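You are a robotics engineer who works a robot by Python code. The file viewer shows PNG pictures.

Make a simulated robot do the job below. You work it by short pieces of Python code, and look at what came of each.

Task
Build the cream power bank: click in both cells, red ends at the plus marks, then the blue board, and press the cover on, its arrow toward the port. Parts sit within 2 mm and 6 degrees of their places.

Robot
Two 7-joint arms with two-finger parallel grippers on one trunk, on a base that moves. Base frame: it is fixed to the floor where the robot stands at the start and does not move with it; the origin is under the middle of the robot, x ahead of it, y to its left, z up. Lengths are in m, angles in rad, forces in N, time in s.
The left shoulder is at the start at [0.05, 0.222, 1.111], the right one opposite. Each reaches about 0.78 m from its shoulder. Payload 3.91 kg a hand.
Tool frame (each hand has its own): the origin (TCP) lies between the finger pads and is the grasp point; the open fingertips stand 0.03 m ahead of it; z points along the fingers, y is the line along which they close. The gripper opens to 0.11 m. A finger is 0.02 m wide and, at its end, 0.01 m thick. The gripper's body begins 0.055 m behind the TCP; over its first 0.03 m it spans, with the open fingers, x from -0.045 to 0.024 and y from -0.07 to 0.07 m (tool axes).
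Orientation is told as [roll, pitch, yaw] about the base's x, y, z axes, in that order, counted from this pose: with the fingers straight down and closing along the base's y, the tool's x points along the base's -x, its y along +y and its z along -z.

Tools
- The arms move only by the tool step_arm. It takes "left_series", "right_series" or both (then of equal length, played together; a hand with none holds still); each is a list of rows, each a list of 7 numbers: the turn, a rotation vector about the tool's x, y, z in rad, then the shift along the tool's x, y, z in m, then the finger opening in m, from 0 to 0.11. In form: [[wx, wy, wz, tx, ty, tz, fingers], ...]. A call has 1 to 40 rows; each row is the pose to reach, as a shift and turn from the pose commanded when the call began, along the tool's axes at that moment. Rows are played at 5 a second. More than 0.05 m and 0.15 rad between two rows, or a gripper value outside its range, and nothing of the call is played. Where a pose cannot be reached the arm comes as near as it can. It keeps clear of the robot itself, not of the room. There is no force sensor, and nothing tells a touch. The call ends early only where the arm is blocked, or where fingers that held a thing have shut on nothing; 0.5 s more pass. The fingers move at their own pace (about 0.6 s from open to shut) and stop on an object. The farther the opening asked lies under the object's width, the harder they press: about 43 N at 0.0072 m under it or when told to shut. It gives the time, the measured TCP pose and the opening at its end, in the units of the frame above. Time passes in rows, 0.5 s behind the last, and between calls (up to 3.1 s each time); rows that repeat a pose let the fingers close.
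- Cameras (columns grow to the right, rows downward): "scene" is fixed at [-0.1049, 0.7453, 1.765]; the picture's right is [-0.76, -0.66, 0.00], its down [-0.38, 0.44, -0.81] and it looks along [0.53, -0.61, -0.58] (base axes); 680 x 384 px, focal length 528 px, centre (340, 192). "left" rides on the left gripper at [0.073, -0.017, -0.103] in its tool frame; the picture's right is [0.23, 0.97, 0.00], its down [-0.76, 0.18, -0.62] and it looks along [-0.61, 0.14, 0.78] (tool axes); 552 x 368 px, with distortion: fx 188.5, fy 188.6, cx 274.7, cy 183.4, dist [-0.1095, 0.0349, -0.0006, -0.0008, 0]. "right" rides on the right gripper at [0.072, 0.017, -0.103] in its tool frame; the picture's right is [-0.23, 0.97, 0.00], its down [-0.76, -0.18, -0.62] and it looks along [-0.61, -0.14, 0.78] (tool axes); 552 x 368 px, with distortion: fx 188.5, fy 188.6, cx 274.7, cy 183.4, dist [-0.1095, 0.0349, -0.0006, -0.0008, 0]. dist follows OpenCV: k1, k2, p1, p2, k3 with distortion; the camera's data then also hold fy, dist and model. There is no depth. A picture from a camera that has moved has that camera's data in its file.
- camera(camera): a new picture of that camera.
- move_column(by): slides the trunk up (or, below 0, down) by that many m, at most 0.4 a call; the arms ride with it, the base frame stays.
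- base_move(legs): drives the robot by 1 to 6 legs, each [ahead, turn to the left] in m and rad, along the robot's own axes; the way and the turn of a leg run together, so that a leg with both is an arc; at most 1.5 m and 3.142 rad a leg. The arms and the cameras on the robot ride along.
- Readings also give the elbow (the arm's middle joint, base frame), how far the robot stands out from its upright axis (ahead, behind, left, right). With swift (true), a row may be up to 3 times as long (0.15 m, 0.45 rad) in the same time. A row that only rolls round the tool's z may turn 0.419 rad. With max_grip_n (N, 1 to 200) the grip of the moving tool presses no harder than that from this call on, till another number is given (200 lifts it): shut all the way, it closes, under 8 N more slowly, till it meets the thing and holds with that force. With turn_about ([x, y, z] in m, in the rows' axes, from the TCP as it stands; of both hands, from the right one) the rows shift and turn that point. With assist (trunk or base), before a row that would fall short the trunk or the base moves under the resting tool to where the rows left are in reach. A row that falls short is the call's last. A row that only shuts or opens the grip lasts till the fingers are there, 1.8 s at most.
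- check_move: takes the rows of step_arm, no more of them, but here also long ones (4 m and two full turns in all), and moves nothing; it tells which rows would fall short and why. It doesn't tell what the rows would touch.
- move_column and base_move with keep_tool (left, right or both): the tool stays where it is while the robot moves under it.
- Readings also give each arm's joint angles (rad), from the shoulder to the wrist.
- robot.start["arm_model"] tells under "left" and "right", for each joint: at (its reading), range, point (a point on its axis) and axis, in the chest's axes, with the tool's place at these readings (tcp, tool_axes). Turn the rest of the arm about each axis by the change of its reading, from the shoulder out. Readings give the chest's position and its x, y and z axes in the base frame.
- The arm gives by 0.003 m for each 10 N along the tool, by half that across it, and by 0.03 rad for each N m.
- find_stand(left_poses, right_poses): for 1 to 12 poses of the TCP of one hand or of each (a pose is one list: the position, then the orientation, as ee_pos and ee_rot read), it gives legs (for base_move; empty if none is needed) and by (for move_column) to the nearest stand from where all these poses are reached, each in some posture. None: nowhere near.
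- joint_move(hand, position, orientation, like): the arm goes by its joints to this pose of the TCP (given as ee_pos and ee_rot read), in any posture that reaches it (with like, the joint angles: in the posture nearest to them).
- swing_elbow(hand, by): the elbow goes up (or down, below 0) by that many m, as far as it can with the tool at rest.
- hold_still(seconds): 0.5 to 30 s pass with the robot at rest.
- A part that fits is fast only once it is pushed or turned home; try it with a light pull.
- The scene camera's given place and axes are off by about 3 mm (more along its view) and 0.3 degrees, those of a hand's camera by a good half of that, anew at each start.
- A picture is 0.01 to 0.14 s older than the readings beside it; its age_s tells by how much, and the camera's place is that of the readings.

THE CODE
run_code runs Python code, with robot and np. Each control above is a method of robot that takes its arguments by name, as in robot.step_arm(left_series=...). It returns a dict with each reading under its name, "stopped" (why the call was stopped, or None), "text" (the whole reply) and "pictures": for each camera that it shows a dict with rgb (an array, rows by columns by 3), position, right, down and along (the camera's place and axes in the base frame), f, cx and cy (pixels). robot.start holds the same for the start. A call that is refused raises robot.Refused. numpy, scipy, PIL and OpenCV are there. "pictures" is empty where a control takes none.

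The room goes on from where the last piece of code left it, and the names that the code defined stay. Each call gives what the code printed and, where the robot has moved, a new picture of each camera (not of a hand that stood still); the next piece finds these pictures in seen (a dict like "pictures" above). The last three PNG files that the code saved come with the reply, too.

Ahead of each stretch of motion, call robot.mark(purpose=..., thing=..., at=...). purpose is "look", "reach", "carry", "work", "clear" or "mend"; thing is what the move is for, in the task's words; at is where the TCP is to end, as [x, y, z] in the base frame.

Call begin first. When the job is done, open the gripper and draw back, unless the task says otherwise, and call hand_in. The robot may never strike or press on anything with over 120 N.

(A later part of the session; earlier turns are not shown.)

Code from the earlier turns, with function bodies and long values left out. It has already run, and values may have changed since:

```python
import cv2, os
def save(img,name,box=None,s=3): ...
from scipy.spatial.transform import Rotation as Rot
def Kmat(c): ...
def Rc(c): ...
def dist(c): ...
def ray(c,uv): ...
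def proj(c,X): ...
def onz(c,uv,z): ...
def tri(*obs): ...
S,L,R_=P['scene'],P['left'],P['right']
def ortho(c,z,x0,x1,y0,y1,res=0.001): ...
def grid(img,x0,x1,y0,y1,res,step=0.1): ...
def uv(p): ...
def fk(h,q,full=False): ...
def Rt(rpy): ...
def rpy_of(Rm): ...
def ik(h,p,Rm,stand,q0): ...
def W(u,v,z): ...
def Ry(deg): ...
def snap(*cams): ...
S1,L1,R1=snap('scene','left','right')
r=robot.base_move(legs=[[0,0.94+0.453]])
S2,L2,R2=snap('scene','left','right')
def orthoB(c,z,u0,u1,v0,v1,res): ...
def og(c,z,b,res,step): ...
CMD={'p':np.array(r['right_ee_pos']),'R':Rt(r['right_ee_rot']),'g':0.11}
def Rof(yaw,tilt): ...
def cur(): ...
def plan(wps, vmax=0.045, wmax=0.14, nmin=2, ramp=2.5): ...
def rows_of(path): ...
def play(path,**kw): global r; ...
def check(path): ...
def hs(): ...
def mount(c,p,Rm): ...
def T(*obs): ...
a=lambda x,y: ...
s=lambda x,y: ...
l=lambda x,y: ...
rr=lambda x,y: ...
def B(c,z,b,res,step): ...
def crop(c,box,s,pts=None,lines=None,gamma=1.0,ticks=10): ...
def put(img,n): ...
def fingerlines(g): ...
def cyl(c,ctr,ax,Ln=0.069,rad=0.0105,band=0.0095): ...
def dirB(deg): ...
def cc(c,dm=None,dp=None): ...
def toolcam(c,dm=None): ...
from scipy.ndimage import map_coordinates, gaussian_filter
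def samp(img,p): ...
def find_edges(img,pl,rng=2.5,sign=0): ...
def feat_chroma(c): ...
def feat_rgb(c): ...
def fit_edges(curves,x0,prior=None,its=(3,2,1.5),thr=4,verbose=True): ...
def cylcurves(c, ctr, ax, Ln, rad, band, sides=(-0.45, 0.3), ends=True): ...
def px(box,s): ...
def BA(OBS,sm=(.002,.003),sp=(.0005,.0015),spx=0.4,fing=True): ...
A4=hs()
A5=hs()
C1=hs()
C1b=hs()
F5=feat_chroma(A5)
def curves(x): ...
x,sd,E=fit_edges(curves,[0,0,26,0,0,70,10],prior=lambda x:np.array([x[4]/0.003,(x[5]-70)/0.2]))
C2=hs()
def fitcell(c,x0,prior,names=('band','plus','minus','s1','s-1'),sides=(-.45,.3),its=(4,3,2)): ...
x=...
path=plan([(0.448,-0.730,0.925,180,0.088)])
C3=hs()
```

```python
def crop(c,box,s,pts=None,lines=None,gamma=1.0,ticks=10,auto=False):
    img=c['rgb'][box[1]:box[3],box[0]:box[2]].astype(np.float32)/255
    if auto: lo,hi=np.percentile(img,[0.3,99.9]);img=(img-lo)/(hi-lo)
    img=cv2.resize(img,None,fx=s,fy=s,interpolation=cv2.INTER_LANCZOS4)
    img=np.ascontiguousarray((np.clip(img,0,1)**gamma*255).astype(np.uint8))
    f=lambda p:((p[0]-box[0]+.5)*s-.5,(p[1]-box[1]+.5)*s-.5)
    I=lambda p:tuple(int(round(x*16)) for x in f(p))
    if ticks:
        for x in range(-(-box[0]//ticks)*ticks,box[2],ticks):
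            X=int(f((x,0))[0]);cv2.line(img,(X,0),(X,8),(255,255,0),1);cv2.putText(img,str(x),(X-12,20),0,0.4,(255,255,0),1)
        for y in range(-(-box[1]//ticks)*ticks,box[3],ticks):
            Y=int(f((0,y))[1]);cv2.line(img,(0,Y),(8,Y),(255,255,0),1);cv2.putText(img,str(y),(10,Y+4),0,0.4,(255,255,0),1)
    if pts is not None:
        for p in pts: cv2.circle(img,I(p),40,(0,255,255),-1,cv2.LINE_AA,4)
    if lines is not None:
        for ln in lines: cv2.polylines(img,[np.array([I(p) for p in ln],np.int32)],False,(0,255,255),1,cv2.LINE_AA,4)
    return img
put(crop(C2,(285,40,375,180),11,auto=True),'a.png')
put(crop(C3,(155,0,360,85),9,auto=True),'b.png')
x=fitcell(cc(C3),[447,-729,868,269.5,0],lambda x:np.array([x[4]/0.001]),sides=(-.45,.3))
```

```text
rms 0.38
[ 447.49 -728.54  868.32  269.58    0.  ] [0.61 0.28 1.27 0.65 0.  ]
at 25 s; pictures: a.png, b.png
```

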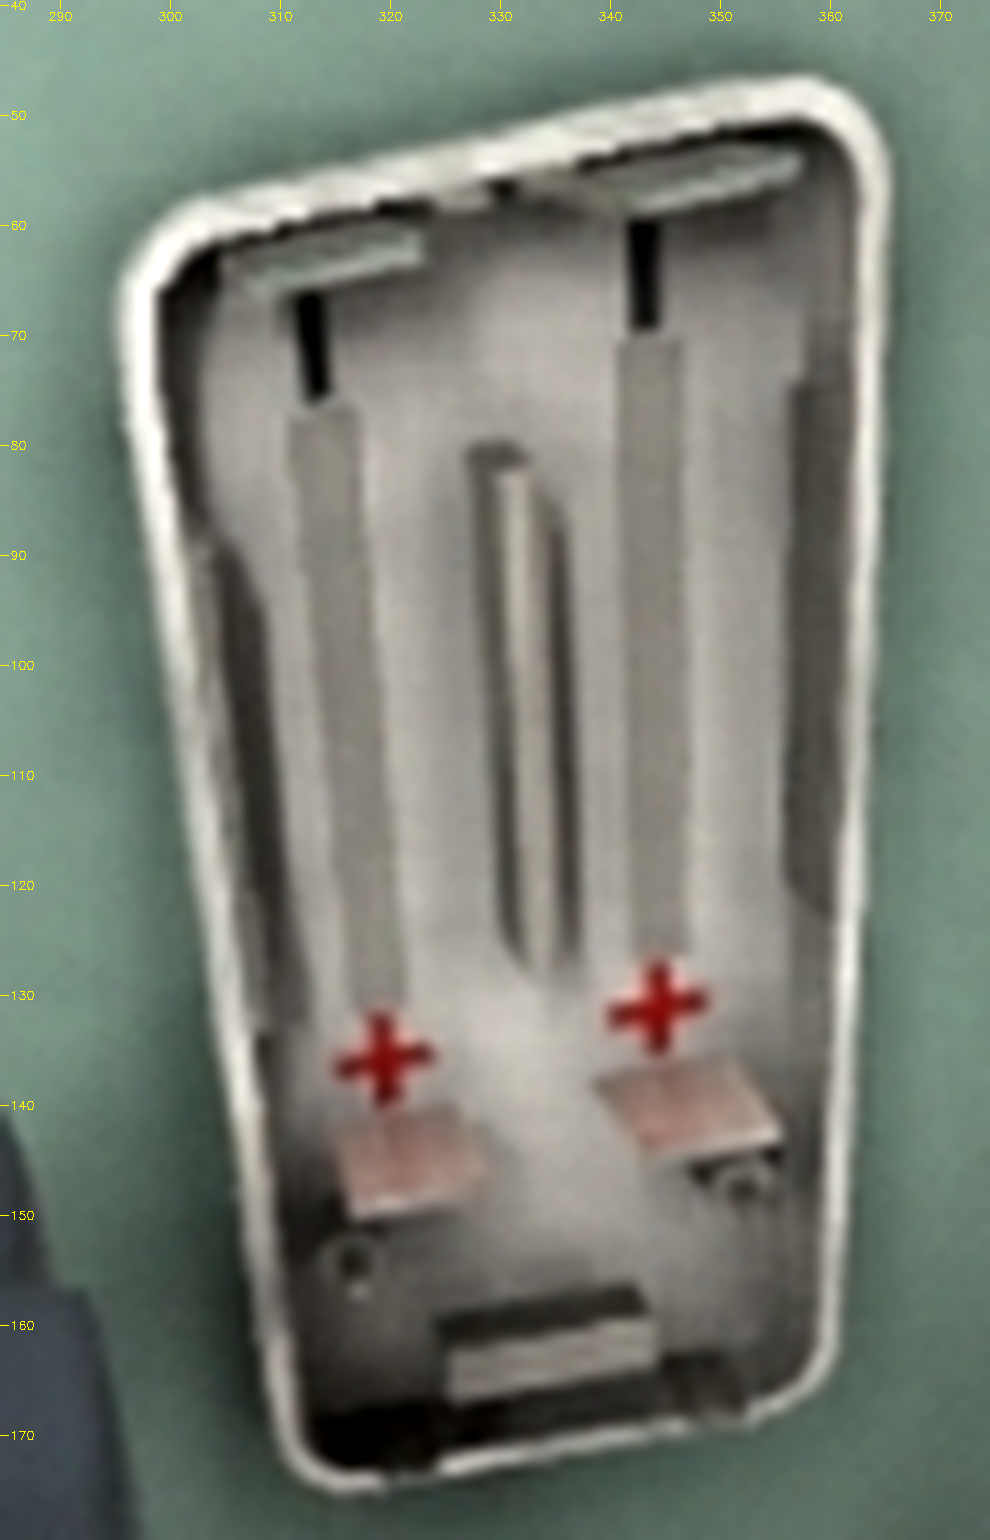

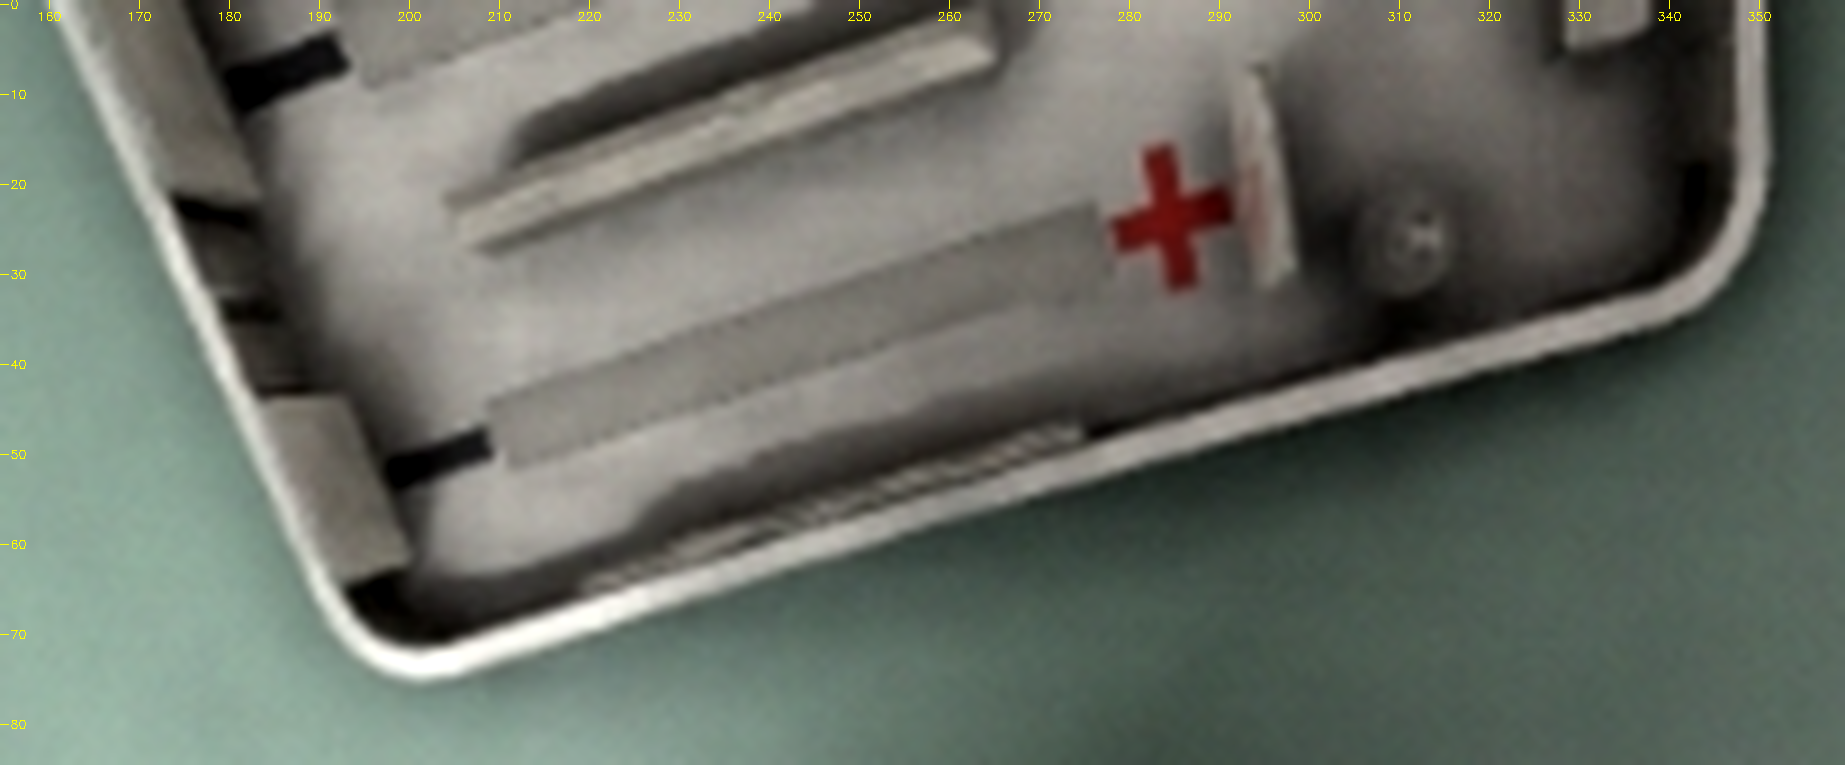

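```python
g2=px((285,40),11);g3=px((155,0),9)
prs=dict(plusN=((384,1059),(1171,219)),minusN_end=((318,403),(490,443)),minusF_end=((645,330),(342,52)),plateTopNear=((352,1212),(1285,272)),plateTopFar=((487,1186),(1260,68)),plateBaseNear=((335,1130),(1258,290)),pegN=((361,1290),(1424,234)),ribS=((512,472),(458,232)),ribE=((545,975),(990,44)),ledge=((446,1347),(1566,48)),mplateTopNear=((222,262),(338,585)),mplateTopFar=((418,228),(258,402)),mplateBaseNear=((255,296),(410,560)),mplateBaseFar=((425,260),(342,397)))
for k,(p,q) in prs.items(): print(k,T((cc(C2),g2(*p)),(cc(C3),g3(*q))))
print('speck',T((cc(C2),(272.6,124.8)),(cc(C3),(271.7,94.5))),T((cc(C2),(280.2,118.6)),(cc(C3),(263.8,85.4))))
def rrect(ctr,yaw,Ln,Wd,rad,n=14):
    a=dirB(yaw);b=dirB(yaw+90);t=np.linspace(-1,1,n)[:,None]
    return {'F':ctr+b*Wd/2+t*a*(Ln/2-rad),'N':ctr-b*Wd/2+t*a*(Ln/2-rad),'P':ctr+a*Ln/2+t*b*(Wd/2-rad),'M':ctr-a*Ln/2+t*b*(Wd/2-rad)}
def feat_gr(c):
    x=c['rgb'].astype(float);return gaussian_filter((x[...,0])[...,None],(.4,.4,0))
FC=[feat_gr(c) for c in (C2,C3)]
def curves(x):
    k=rrect(W(*x[:3]*1e-3),x[3],x[4]*1e-3,x[5]*1e-3,0.008)
    return [(FC[0],proj(cc(C2),k[n])) for n in 'FNP']+[(FC[1],proj(cc(C3),k['N'])),(FC[1],proj(cc(C3),k['M'][:11])),(FC[1],proj(cc(C3),k['P'][:4]))]
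x,sd,E=fit_edges(curves,[538,-739,870,270.9,113,54]);print(x.round(2),sd.round(2))
```

```text
plusN (array([ 0.5262, -0.7549,  0.8601]), [array([ 0.4, -0.1]), array([0.2, 0.6])])
minusN_end (array([ 0.5254, -0.6985,  0.8615]), [array([ 0.4, -0.2]), array([0.3, 0.5])])
minusF_end (array([ 0.5507, -0.6981,  0.861 ]), [array([ 0.4, -0.1]), array([0.4, 0.6])])
plateTopNear (array([ 0.5203, -0.7614,  0.8754]), [array([ 0.7, -0.3]), array([0.5, 1.2])])
plateTopFar (array([ 0.5321, -0.7617,  0.8746]), [array([ 0.4, -0.1]), array([0.3, 0.8])])
plateBaseNear (array([ 0.5205, -0.7604,  0.862 ]), [array([ 0., -0.]), array([0. , 0.1])])
pegN (array([ 0.5206, -0.7717,  0.8719]), [array([ 0.4, -0.2]), array([0.3, 0.8])])
ribS (array([ 0.5377, -0.7044,  0.8705]), [array([ 0.3, -0.1]), array([0.3, 0.5])])
ribE (array([ 0.5382, -0.7443,  0.8717]), [array([ 0.1, -0. ]), array([0.1, 0.2])])
ledge (array([ 0.5292, -0.784 ,  0.8654]), [array([ 0.3, -0.1]), array([0.2, 0.7])])
mplateTopNear (array([ 0.5188, -0.6861,  0.8723]), [array([ 1.1, -0.5]), array([0.9, 1.3])])
mplateTopFar (array([ 0.5317, -0.6865,  0.8739]), [array([ 0.7, -0.3]), array([0.6, 0.8])])
mplateBaseNear (array([ 0.5202, -0.6898,  0.8659]), [array([-0.6,  0.3]), array([-0.4, -0.6])])
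mplateBaseFar (array([ 0.5322, -0.6898,  0.8666]), [array([-1. ,  0.4]), array([-0.8, -1.1])])
speck (array([ 0.4821, -0.7345,  0.8585]), [array([ 0.3, -0.2]), array([0.2, 0.4])]) (array([ 0.4906, -0.7301,  0.8584]), [array([ 0.3, -0.2]), array([0.2, 0.4])])
rms 0.35
[ 539.4  -739.18  863.67  270.48  118.35   56.54] [0.3  0.19 1.2  0.27 1.15 0.63]
at 25 s; pictures: none, as the robot has not moved
```

```python
play(plan([(0.4473,-0.7286,0.9022,179.6,0.082)]));C4=hs()
x=fitcell(cc(C4),[447,-729,868,269.5,0],lambda x:np.array([x[4]/0.001]))
put(crop(C4,(195,105,365,200),9,gamma=.7),'a.png')
```

```text
t 25.4 stopped None cmd [  0.4473  -0.7286   0.9022 179.6      0.082    0.       0.    ] err mm uvz [ 1.8 -1.7  6.8] rot mrad [-1.   1.  -5.3] gap 0.0816 q [2.128, 2.562, -1.478, 1.698, -2.019, 2.005, -0.443] chest [0.2043, -0.098, 1.1103]
rms 0.4
[ 447.12 -727.72  861.53  270.06    0.  ] [0.58 0.27 1.13 0.58 0.  ]
at 25 s; pictures: scene, right, a.png
```

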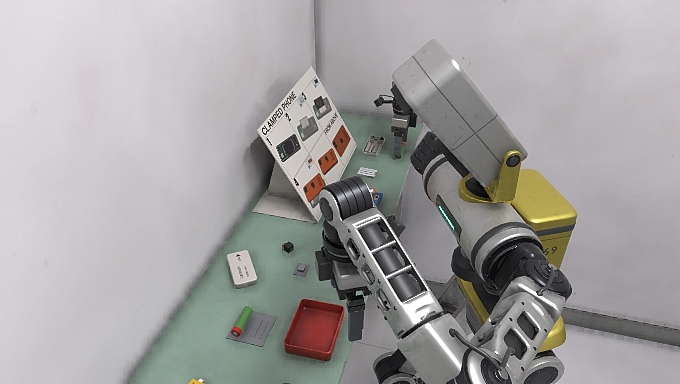

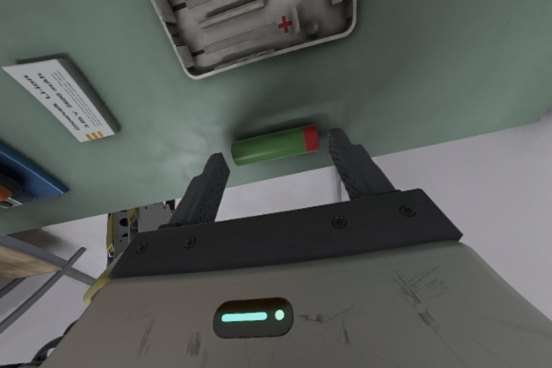

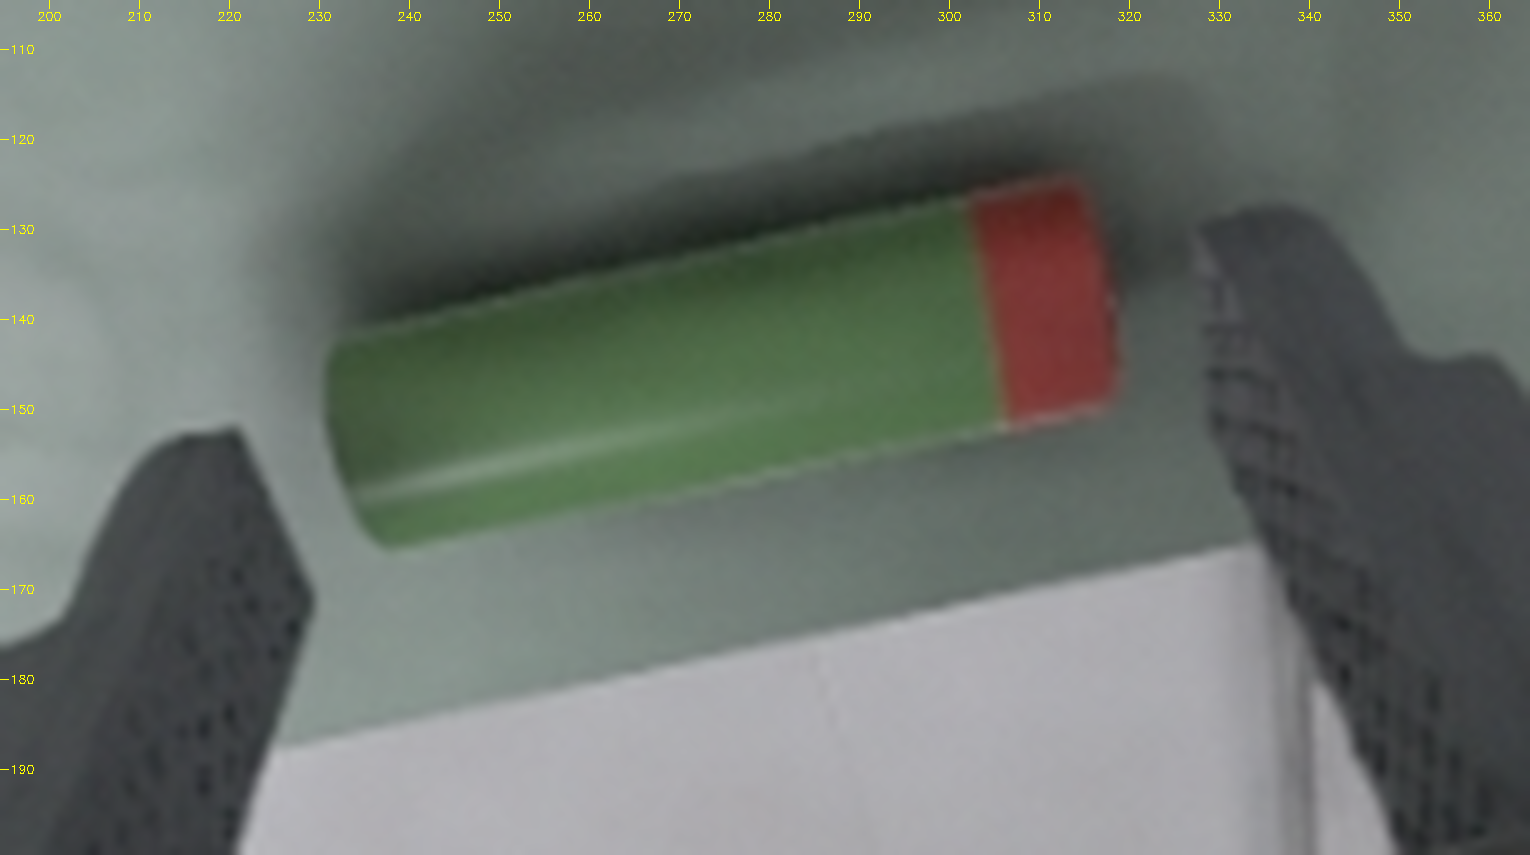

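```python
print(r['text'])
qn=np.array(r['right_joint angles'])
for st in [(0.2043,-0.098,0.95,1.11),(0.2043,-0.098,0.95,1.15),(0.2043,-0.098,0.95,1.19),(0.2043,-0.098,0.87,1.11),(0.2043,-0.098,0.83,1.11)]:
    print(st)
    for n,p,yaw,q_ in [('here',W(.4473,-.7286,.9022),180,qn),('bay',W(.526,-.7245,.895),180,qn),('board',W(.538,-.78,.895),90,np.array([1.87,2.12,-1.59,1.05,-1.82,1.69,1.02])),('far',W(.632,.066,.9),180,np.array([1.54,.15,-1.59,1.04,-1.59,1.54,1.4])),('cover',W(0.70,-.094,.9),128,np.array([1.43,.67,-1.42,1.42,-1.69,1.62,2.17]))]:
        q,e=ik('right',p,Ry(yaw),st,q_);print('  ',n,q.round(2),round(e,4),fk('right',q,True)[2][3].round(2))
check(plan([(0.4473,-0.7286,0.902)]))
```

```text
time_s: 25.4
left_ee_pos: [0.273, 0.2986, 1.1318]
left_ee_rot: [0.0, 0.002, 0.951]
left_finger_gap: 0.1101
left_joint angles: [1.897, 0.757, -1.236, 1.866, -1.143, 2.014, -1.894]
left_elbow: [0.0224, 0.3556, 1.1903]
right_ee_pos: [0.7073, -0.4845, 0.909]
right_ee_rot: [0.001, -0.001, -2.735]
right_finger_gap: 0.0816
right_joint angles: [2.128, 2.562, -1.478, 1.698, -2.019, 2.005, -0.443]
right_elbow: [0.4431, -0.4561, 0.9853]
right hand out of reach, approached as far as the arm can: row 2 (row 2: joint 2, 6 at its end (1 is at the shoulder); short by 0.006 m and 0.0 rad)
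right joints allow a turn about the tool's z of: [3.316, -2.443]
trunk travel left (down, up): [-0.353, 0.13]
robot x, y, heading: [0.206, -0.097, 0.95]
stands out: [0.409, 0.293, 0.481, 0.711]
chest position: [0.2043, -0.098, 1.1103]
chest axes: [[0.5814, 0.8136, 0.0], [-0.8136, 0.5814, 0.0], [0.0, 0.0, 1.0]]
(0.2043, -0.098, 0.95, 1.11)
   here [ 2.15  2.57 -1.49  1.69 -2.04  2.01 -0.46] 0.0117 [-0.15 -0.4  -0.13]
   bay [ 2.2   2.37 -1.63  1.55 -2.05  1.93 -0.36] 0.0 [-0.11 -0.44 -0.12]
   board [ 1.89  2.23 -1.63  1.23 -1.82  1.69  1.1 ] 0.0 [-0.11 -0.47 -0.05]
   far [ 1.54  0.18 -1.59  1.08 -1.59  1.54  1.44] 0.0 [ 0.35 -0.25 -0.01]
   cover [ 1.43  0.68 -1.42  1.44 -1.69  1.62  2.19] 0.0 [ 0.29 -0.39 -0.03]
(0.2043, -0.098, 0.95, 1.15)
   here [ 1.59  2.57 -1.75  1.68 -1.61  1.4  -0.34] 0.0 [-0.19 -0.4  -0.01]
   bay [ 2.25  2.41 -1.73  1.53 -2.09  1.84 -0.38] 0.0 [-0.11 -0.44 -0.13]
   board [ 1.95  2.24 -1.76  1.21 -1.83  1.59  1.09] 0.0 [-0.11 -0.47 -0.07]
   far [ 1.47  0.17 -1.62  1.06 -1.62  1.47  1.43] 0.0 [ 0.35 -0.25 -0.03]
   cover [ 1.36  0.67 -1.45  1.42 -1.73  1.54  2.18] 0.0 [ 0.29 -0.39 -0.05]
(0.2043, -0.098, 0.95, 1.19)
   here [ 1.72  2.57 -1.85  1.65 -1.71  1.38 -0.35] 0.0 [-0.19 -0.4  -0.04]
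   bay [ 2.3   2.45 -1.82  1.49 -2.14  1.76 -0.41] 0.0 [-0.11 -0.43 -0.15]
   board [ 2.02  2.25 -1.89  1.17 -1.84  1.5   1.07] 0.0 [-0.1  -0.47 -0.08]
   far [ 1.41  0.15 -1.65  1.01 -1.66  1.4   1.41] 0.0 [ 0.34 -0.25 -0.05]
   cover [ 1.3   0.65 -1.47  1.38 -1.77  1.46  2.16] 0.0 [ 0.29 -0.39 -0.06]
(0.2043, -0.098, 0.87, 1.11)
   here [ 2.17  2.49 -1.58  1.73 -2.01  1.99 -0.4 ] 0.0 [-0.13 -0.42 -0.13]
   bay [ 2.24  2.28 -1.74  1.57 -2.02  1.91 -0.3 ] 0.0 [-0.09 -0.46 -0.11]
   board [ 1.91  2.13 -1.7   1.26 -1.79  1.67  1.15] 0.0 [-0.08 -0.48 -0.05]
   far [ 1.54  0.03 -1.59  0.94 -1.59  1.54  1.36] 0.0 [ 0.35 -0.21 -0.01]
   cover [ 1.44  0.54 -1.43  1.33 -1.7   1.62  2.14] 0.0 [ 0.31 -0.36 -0.03]
(0.2043, -0.098, 0.83, 1.11)
   here [ 2.19  2.44 -1.62  1.74 -2.    1.98 -0.37] 0.0 [-0.12 -0.43 -0.13]
   bay [ 2.26  2.23 -1.79  1.57 -1.99  1.9  -0.27] 0.0 [-0.08 -0.47 -0.11]
   board [ 1.91  2.08 -1.73  1.27 -1.77  1.66  1.18] 0.0 [-0.07 -0.49 -0.05]
   far [ 1.54 -0.05 -1.59  0.86 -1.59  1.54  1.31] 0.0 [ 0.35 -0.19 -0.01]
   cover [ 1.45  0.47 -1.43  1.28 -1.7   1.62  2.11] 0.0 [ 0.32 -0.34 -0.03]
every row is in reach
at 25 s; pictures: scene
```

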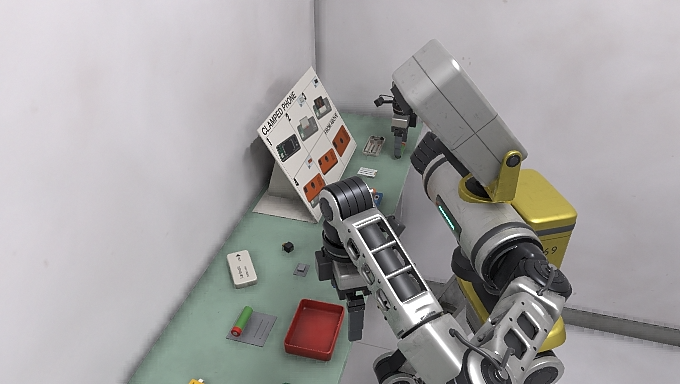

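```python
CMD['p']=CMD['p']+W(0.0005,-0.0009,0.0065)
path=plan([(0.4473+0.003,-0.7286,0.9020,179.7,0.081,0,0.09)]);check(path)
play(path);C5=hs();print([k for k in r if 'reach' in k])
x=fitcell(cc(C5),[447,-729,868,269.5,0],lambda x:np.array([x[4]/0.001]))
put(crop(C5,(195,105,365,200),9,gamma=.7),'a.png')
```

```text
every row is in reach
t 26.5 stopped None cmd [  0.4503  -0.7286   0.902  179.7      0.081    0.       0.09  ] err mm uvz [0.4 0.1 0. ] rot mrad [ 1.5  5.  -7.2] gap 0.0816 q [2.018, 2.524, -1.553, 1.665, -1.957, 1.962, -0.386] chest [0.2043, -0.098, 1.1106]
[]
rms 0.42
[ 448.19 -728.66  869.6   270.      0.  ] [0.69 0.28 1.03 0.62 0.  ]
at 26 s; pictures: scene, right, a.png
```

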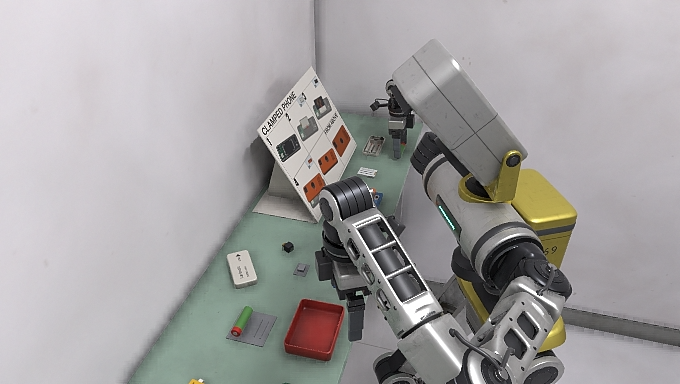

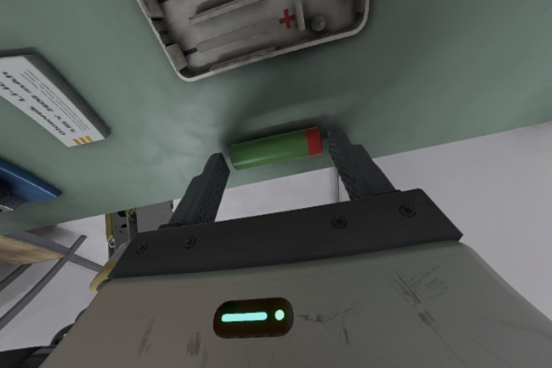

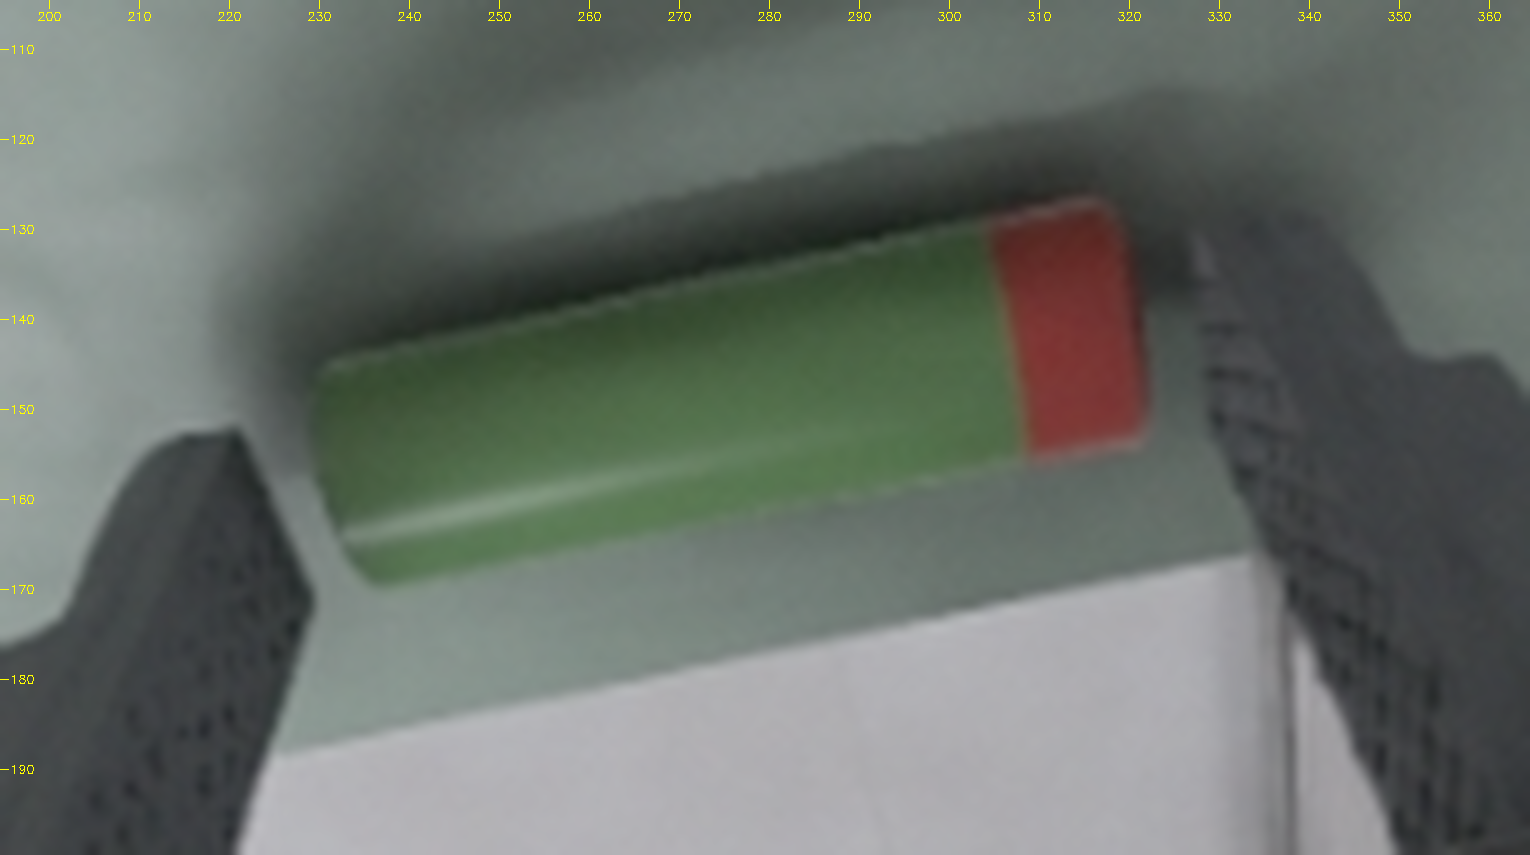

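```python
def grip(g,**kw):
    w=cur();w[4]=g;return play(np.array([w]),**kw)
def incell(c,sg=1):
    F=feat_chroma(c)
    def curves(x):
        k=cylcurves(toolcam(c),x[:3]*1e-3,np.array([x[3],sg,x[4]]),0.070,0.0105,0.0093);return [(F,k[n]) for n in ('band','plus','minus','s1','s-1')]
    x,sd,E=fit_edges(curves,[0,0,33,0,0],prior=lambda x:np.array([x[3]/0.01]));print('in hand',x.round(3),sd.round(2));return x
grip(0.0,max_grip_n=35);C6=hs();incell(C6)
if 0.064<r['right_finger_gap']<0.074:
    robot.mark(purpose='carry',thing='cell',at=list(W(0.526,-0.7243,0.905)))
    play(plan([(0.453,-0.7286,0.917,179.9,0,0,0.08),(0.49,-0.726,0.931,181.1,0,0,0.0)]));C7=hs();incell(C7)
    put(np.vstack([crop(c,(195,105,365,185),8,gamma=.7) for c in (C6,C7)]),'a.png')
    put(crop(C7,(160,10,360,130),9,auto=True),'b.png')
    print(mount(C5,C5['cp'],C5['cR']),mount(C7,C7['cp'],C7['cR']),sep='\n')
```

```text
t 27.2 stopped None cmd [  0.4503  -0.7286   0.902  179.7      0.       0.       0.09  ] err mm uvz [0.5 0.2 0.3] rot mrad [ 1.5  5.  -7.2] gap 0.0691 q [2.018, 2.524, -1.552, 1.665, -1.957, 1.962, -0.386] chest [0.2043, -0.098, 1.1106]
rms 0.35
in hand [ 0.848 -1.273 31.586  0.005 -0.008] [1.06 0.37 1.94 0.02 0.03]
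t 28.5 stopped None cmd [  0.49   -0.726   0.931 181.1     0.      0.      0.   ] err mm uvz [-0.2 -0.7  0. ] rot mrad [ 2.   3.  -6.5] gap 0.0691 q [1.84, 2.44, -1.51, 1.63, -1.763, 1.817, -0.321] chest [0.2044, -0.0981, 1.1106]
rms 0.32
in hand [ 0.053 -1.024 33.115  0.008 -0.016] [0.84 0.3  1.37 0.02 0.04]
(array([ 0.0725,  0.017 , -0.1024]), [[-0.2326, 0.9726, 0.0008], [-0.7579, -0.1807, -0.6269], [-0.6097, -0.1464, 0.7791]])
(array([ 0.0712,  0.0175, -0.103 ]), [[-0.2348, 0.972, 0.002], [-0.7588, -0.182, -0.6255], [-0.6076, -0.1484, 0.7802]])
at 28 s; pictures: scene, right, a.png, b.png
```

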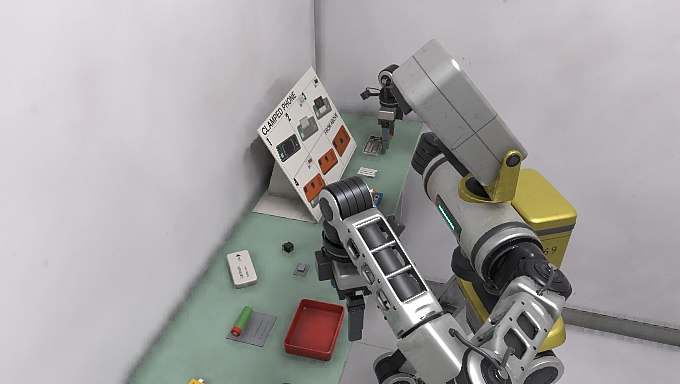

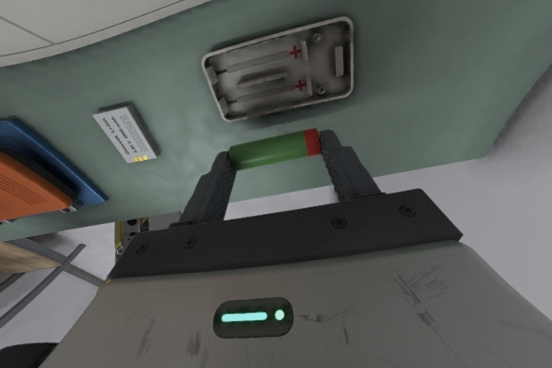

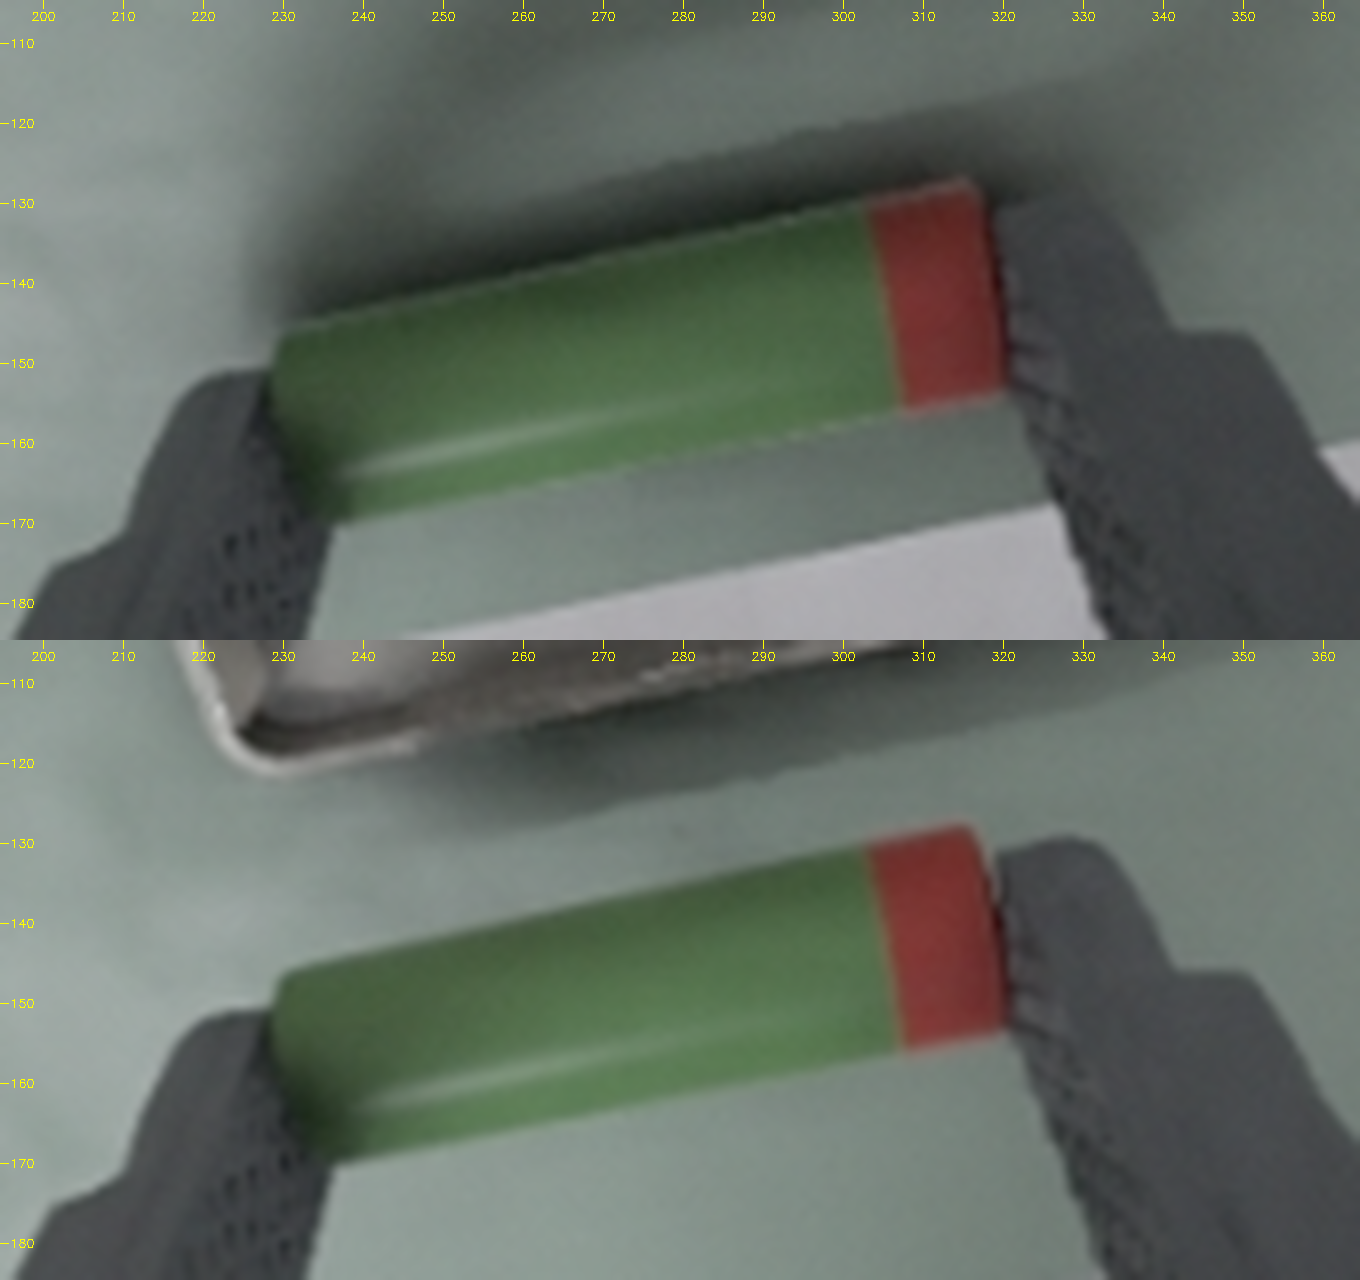

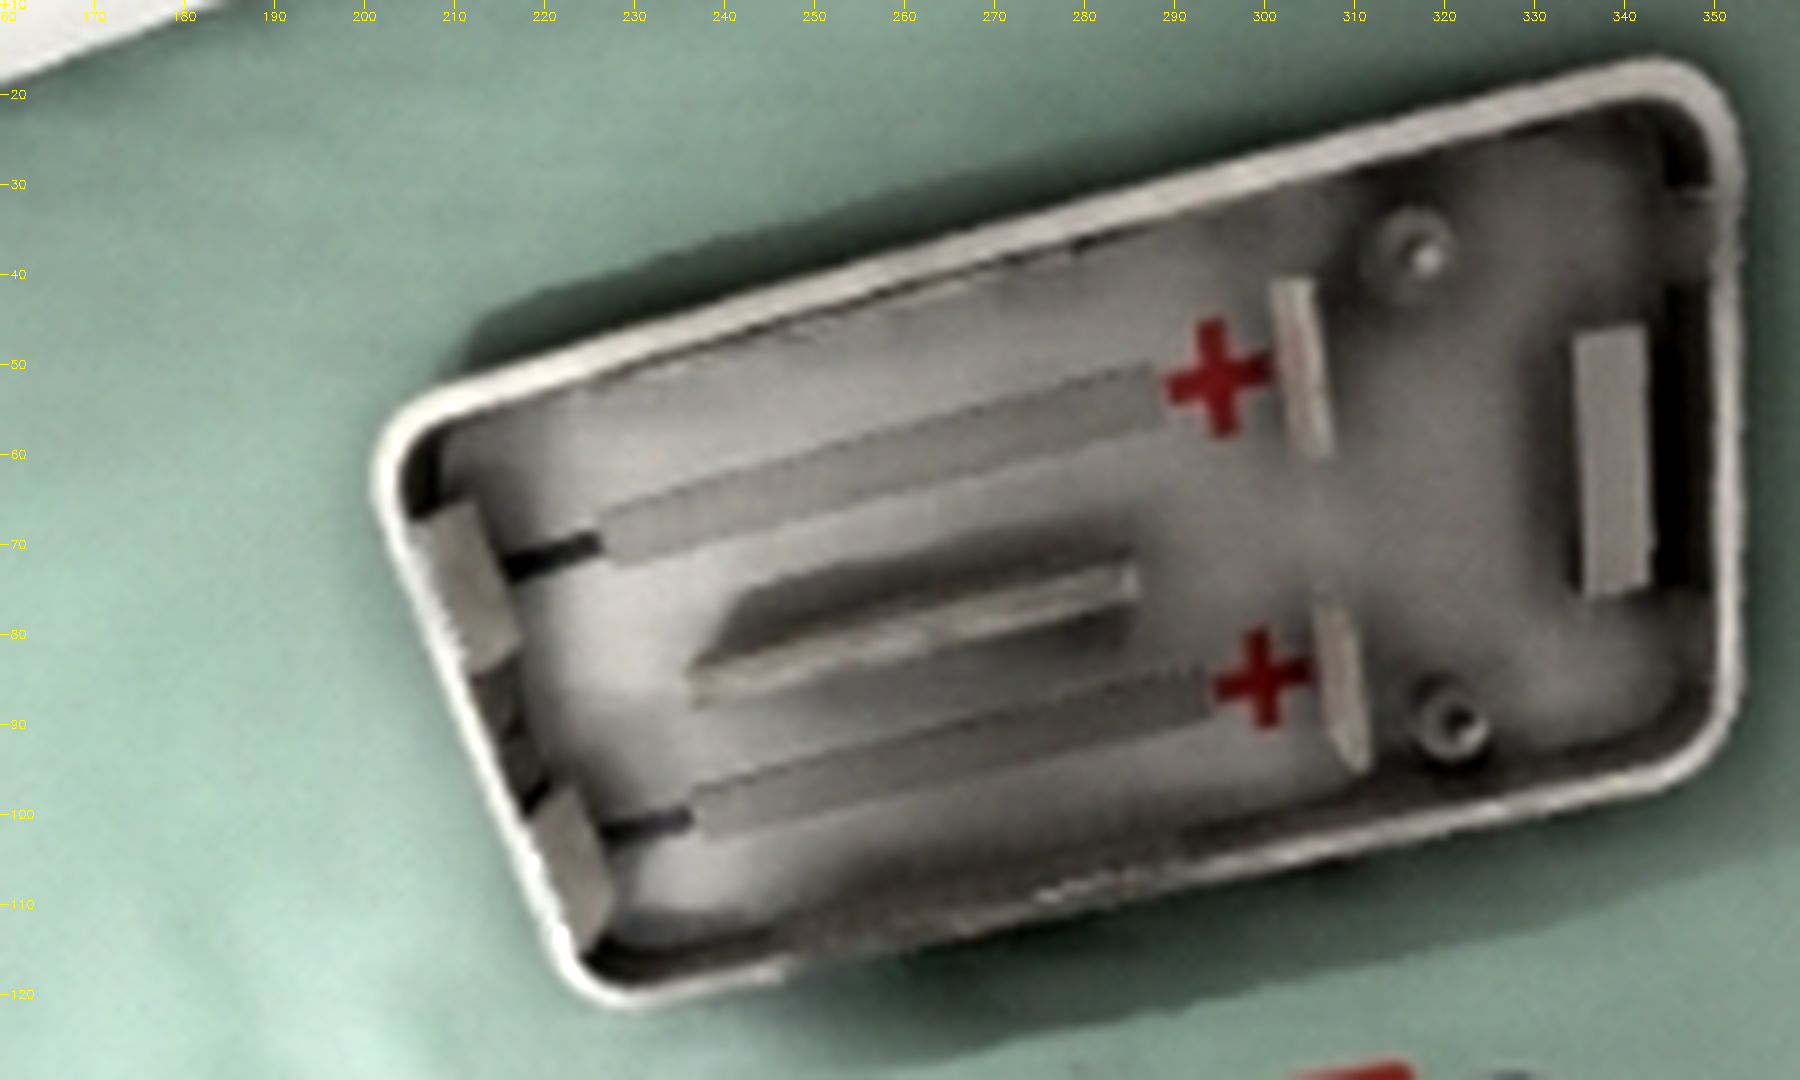

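```python
def resync(dp=(0,0,0),dr=(0,0,0),pics=()):
    dR=Rot.from_rotvec(W(*dr)).as_matrix()
    CMD['p']=CMD['p']+W(*dp);CMD['yaw']+=np.degrees(dr[2]);CMD['tilt']=CMD['tilt']+np.array(dr[:2]);CMD['R']=Rof(CMD['yaw'],CMD['tilt'])
    for c in pics: c['cp']=c['cp']+W(*dp);c['cR']=dR@c['cR']
resync(dr=(0.001,0.0032,-0.0065),pics=(C5,C6,C7))
C3['cR']=Rot.from_rotvec(W(-.002,.001,-.004)).as_matrix()@C3['cR']
g7=px((160,10),9)
O2={k:g2(*v[0]) for k,v in prs.items() if k in('plusN','minusN_end','minusF_end','plateTopNear','pegN','ribS','ribE','ledge')}
O3={k:g3(*v[1]) for k,v in prs.items() if k in O2 or k.startswith('mplate')}
O2.update({k:g2(*v) for k,v in dict(plusF=(658,1006),ledge2=(450,1403),ledge3=(658,1363),ledge4=(651,1314),plateFTopFar=(782,1134)).items()})
O3.update(ledge2=g3(1648,33))
O7={k:g7(*v) for k,v in dict(plusN=(1263,678),plusF=(1218,378),minusN_end=(693,818),minusF_end=(601,544),plateTopNear=(1363,770),pegN=(1463,733),ribS=(692,692),ribE=(1137,581),ledge=(1585,597),ledge2=(1653,586),ledge3=(1645,324),ledge4=(1574,339),plateFTopFar=(1301,279),mplateTopNear=(578,958),mplateTopFar=(525,828),mplateBaseNear=(615,900),mplateBaseFar=(572,780)).items()}
dm,XC=BA({'C2':(C2,O2),'C3':(C3,O3),'C7':(C7,O7)},sp=(.0007,.002))
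put(np.vstack([og(cc(c),0.872,(0.50,0.58,-0.81,-0.67),0.0001,0.01) for c in (C2,C7)]),'b.png')
```

```text
chi2 17.1 dof 35 dm [-0.74 -0.26 -0.    0.63 -0.43 -0.03] [1.21 0.8  2.   2.81 2.82 2.97]
C2 [ 0.05 -0.05  0.22 -0.21 -0.1  -0.76]
C3 [-0.21 -0.02  0.28  0.04 -0.23 -0.1 ]
C7 [ 0.16  0.07 -0.5   0.24  0.23  0.89]
ledge [ 529.  -784.5  865.8] [1.4 1.  3.9]
ledge2 [ 528.6 -790.3  866.4] [1.4 1.1 3.9]
ledge3 [ 549.2 -790.   867. ] [1.7 1.  3.9]
ledge4 [ 549.  -784.5  865.9] [1.7 1.  3.9]
minusF_end [ 551.  -698.6  860.3] [1.1 1.2 3.9]
minusN_end [ 525.7 -698.9  860.7] [0.8 1.  3.9]
mplateBaseFar [ 531.9 -688.5  860.5] [0.9 1.3 4.1]
mplateBaseNear [ 519.8 -688.5  860.2] [0.8 1.2 4.2]
mplateTopFar [ 531.9 -688.1  876.9] [0.9 1.3 3.8]
mplateTopNear [ 519.6 -688.4  877.1] [0.8 1.2 3.8]
pegN [ 520.6 -772.1  871.9] [1.2 0.9 3.8]
plateFTopFar [ 557.8 -761.6  875.4] [1.6 0.7 3.7]
plateTopNear [ 520.4 -761.9  875.4] [1.1 0.8 3.7]
plusF [ 551.6 -755.4  859.4] [1.5 0.7 4. ]
plusN [ 526.2 -755.6  859.5] [1.1 0.7 4. ]
ribE [ 538.4 -745.1  870.3] [1.2 0.7 3.7]
ribS [ 538.1 -704.8  869.6] [1.  1.  3.7]
at 28 s; pictures: b.png
```

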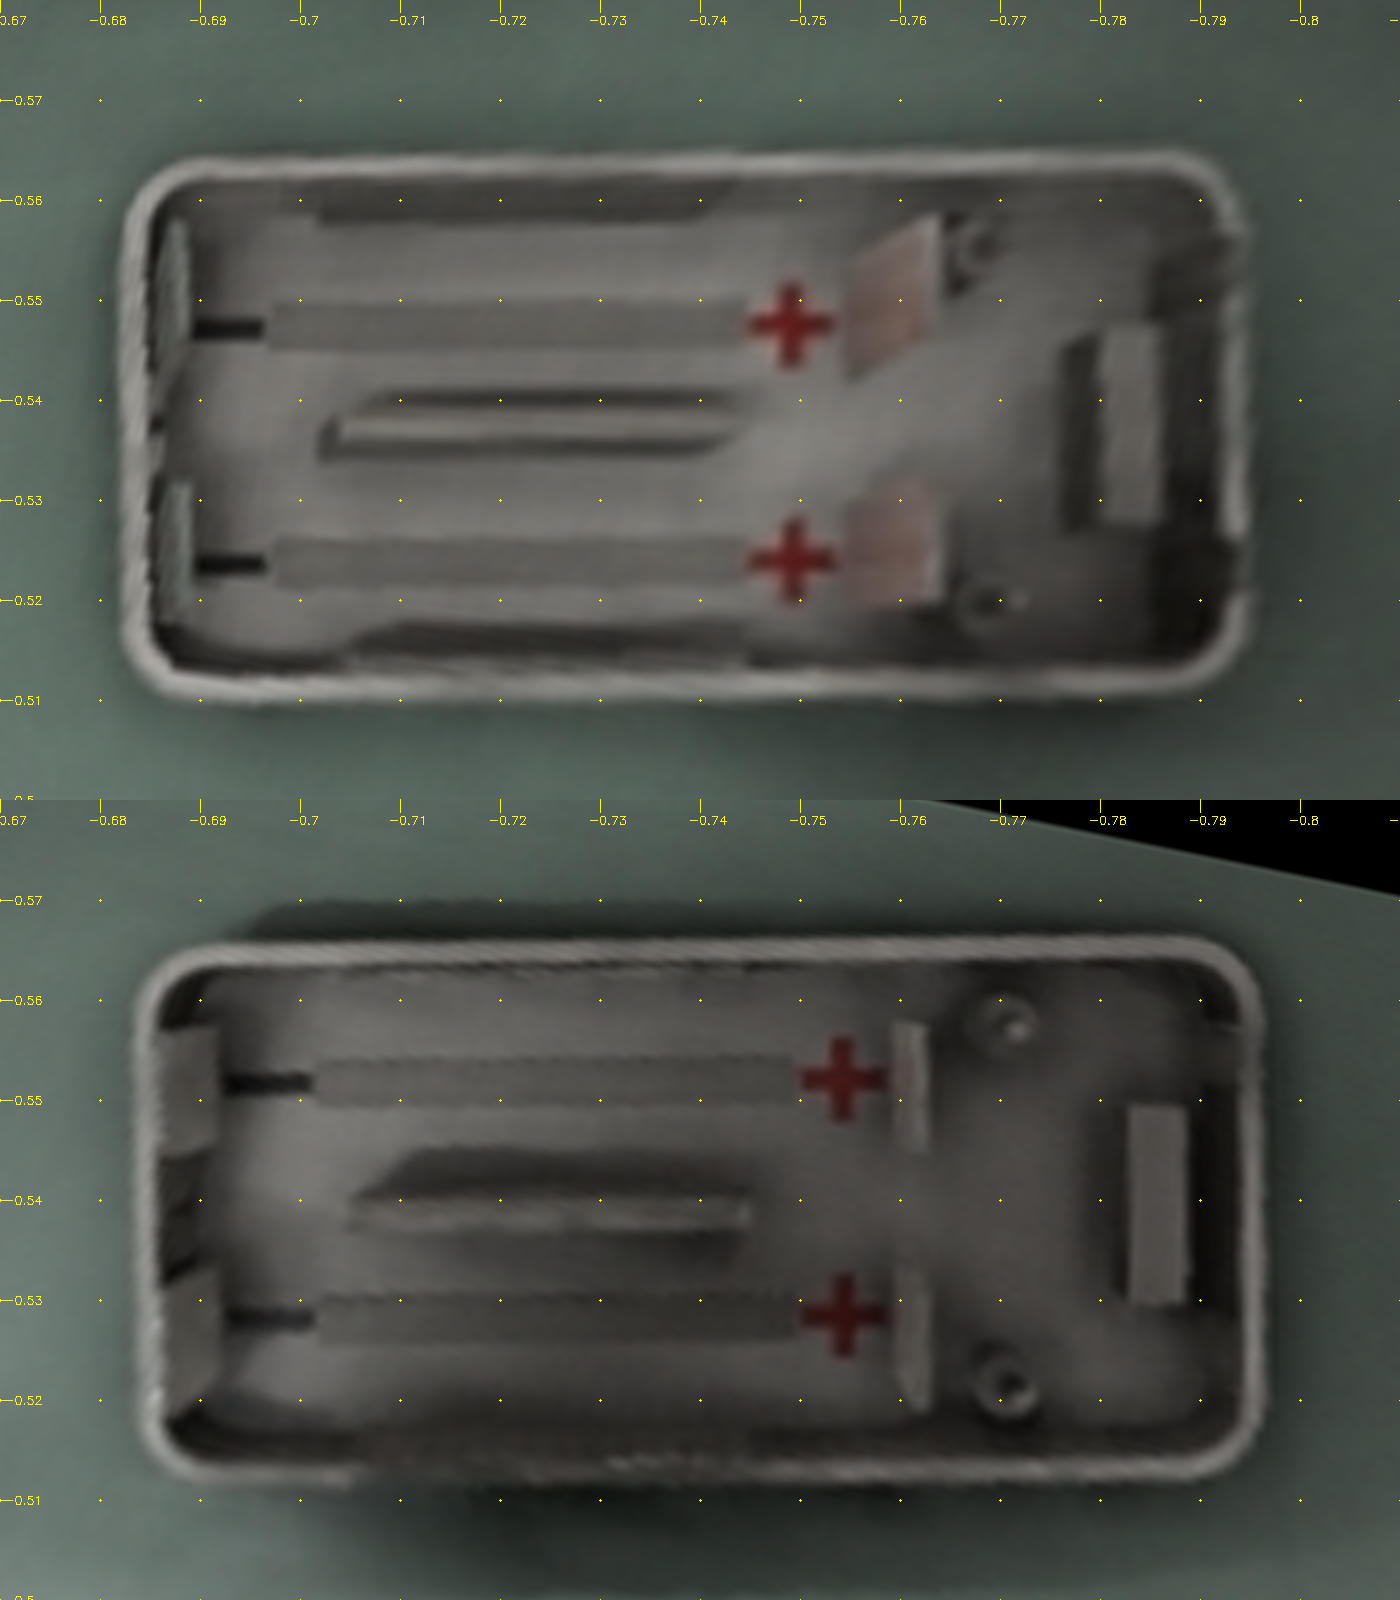

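```python
play(plan([(0.515,-0.7254,0.929,180.6,0,0,0),(0.5255,-0.7254,0.9225,180.6,0,0,0)]));C8=hs();xin=incell(C8)
print(mount(C8,C8['cp'],C8['cR']))
# case model in its own frame: a along the length toward the port, b to the far side (mm), z absolute
def cw(x,pts):
    pts=np.atleast_2d(np.array(pts,float))*1e-3
    return W(x[0]*1e-3,x[1]*1e-3,x[2]*1e-3)+np.outer(pts[:,0],dirB(x[3]))+np.outer(pts[:,1],dirB(x[3]+90))+np.outer(pts[:,2],[0,0,1])
CASE=np.array([538.7,-739.8,859.8,270.6])
def seg(p,q,n=10): return np.linspace(p,q,n)
def caselines():
    Ls=[]
    for b in (-12.7,12.7):
        Ls+=[seg([15.7,b-4,0],[15.7,b+4,0]),seg([11.7,b,0],[19.7,b,0]),seg([-49,b,0],[-41,b,0])]
        for a in (21.4,-51.3): Ls.append([[a,b-6,0],[a,b-6,16],[a,b+6,16],[a,b+6,0],[a,b-6,0]])
    Ls.append([[44.7,-10,6.3],[44.7,10,6.3],[50.4,10,6.3],[50.4,-10,6.3],[44.7,-10,6.3]])
    for s_ in (1,-1): Ls+=[seg([-48,s_*27.3,10.5],[48,s_*27.3,10.5]),seg([s_*57,-20,10.5],[s_*57,20,10.5])]
    return Ls
put(crop(C8,(195,55,375,185),9,auto=True,lines=[proj(cc(C8),cw(CASE,l_)) for l_ in caselines()]),'a.png')
put(crop(C8,(195,105,365,185),9,gamma=.7,lines=[proj(toolcam(C8),x) for x in fingerlines(0.0691+0.0026)]),'b.png')
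put(crop(C7,(190,10,370,130),9,auto=True,lines=[proj(cc(C7),cw(CASE,l_)) for l_ in caselines()]),'c.png')
```

```text
t 29.6 stopped None cmd [  0.5255  -0.7254   0.9225 180.6      0.       0.       0.    ] err mm uvz [-0.2  1.6  0.2] rot mrad [2.  3.  2.2] gap 0.0691 q [1.716, 2.337, -1.56, 1.55, -1.67, 1.686, -0.274] chest [0.2044, -0.098, 1.1102]
rms 0.32
in hand [ 0.212 -1.091 32.604  0.005 -0.019] [0.71 0.31 1.36 0.01 0.03]
(array([ 0.0716,  0.0159, -0.1038]), [[-0.2264, 0.974, 0.0039], [-0.7605, -0.1742, -0.6255], [-0.6086, -0.1446, 0.7802]])
at 30 s; pictures: scene, right, a.png, b.png, c.png
```

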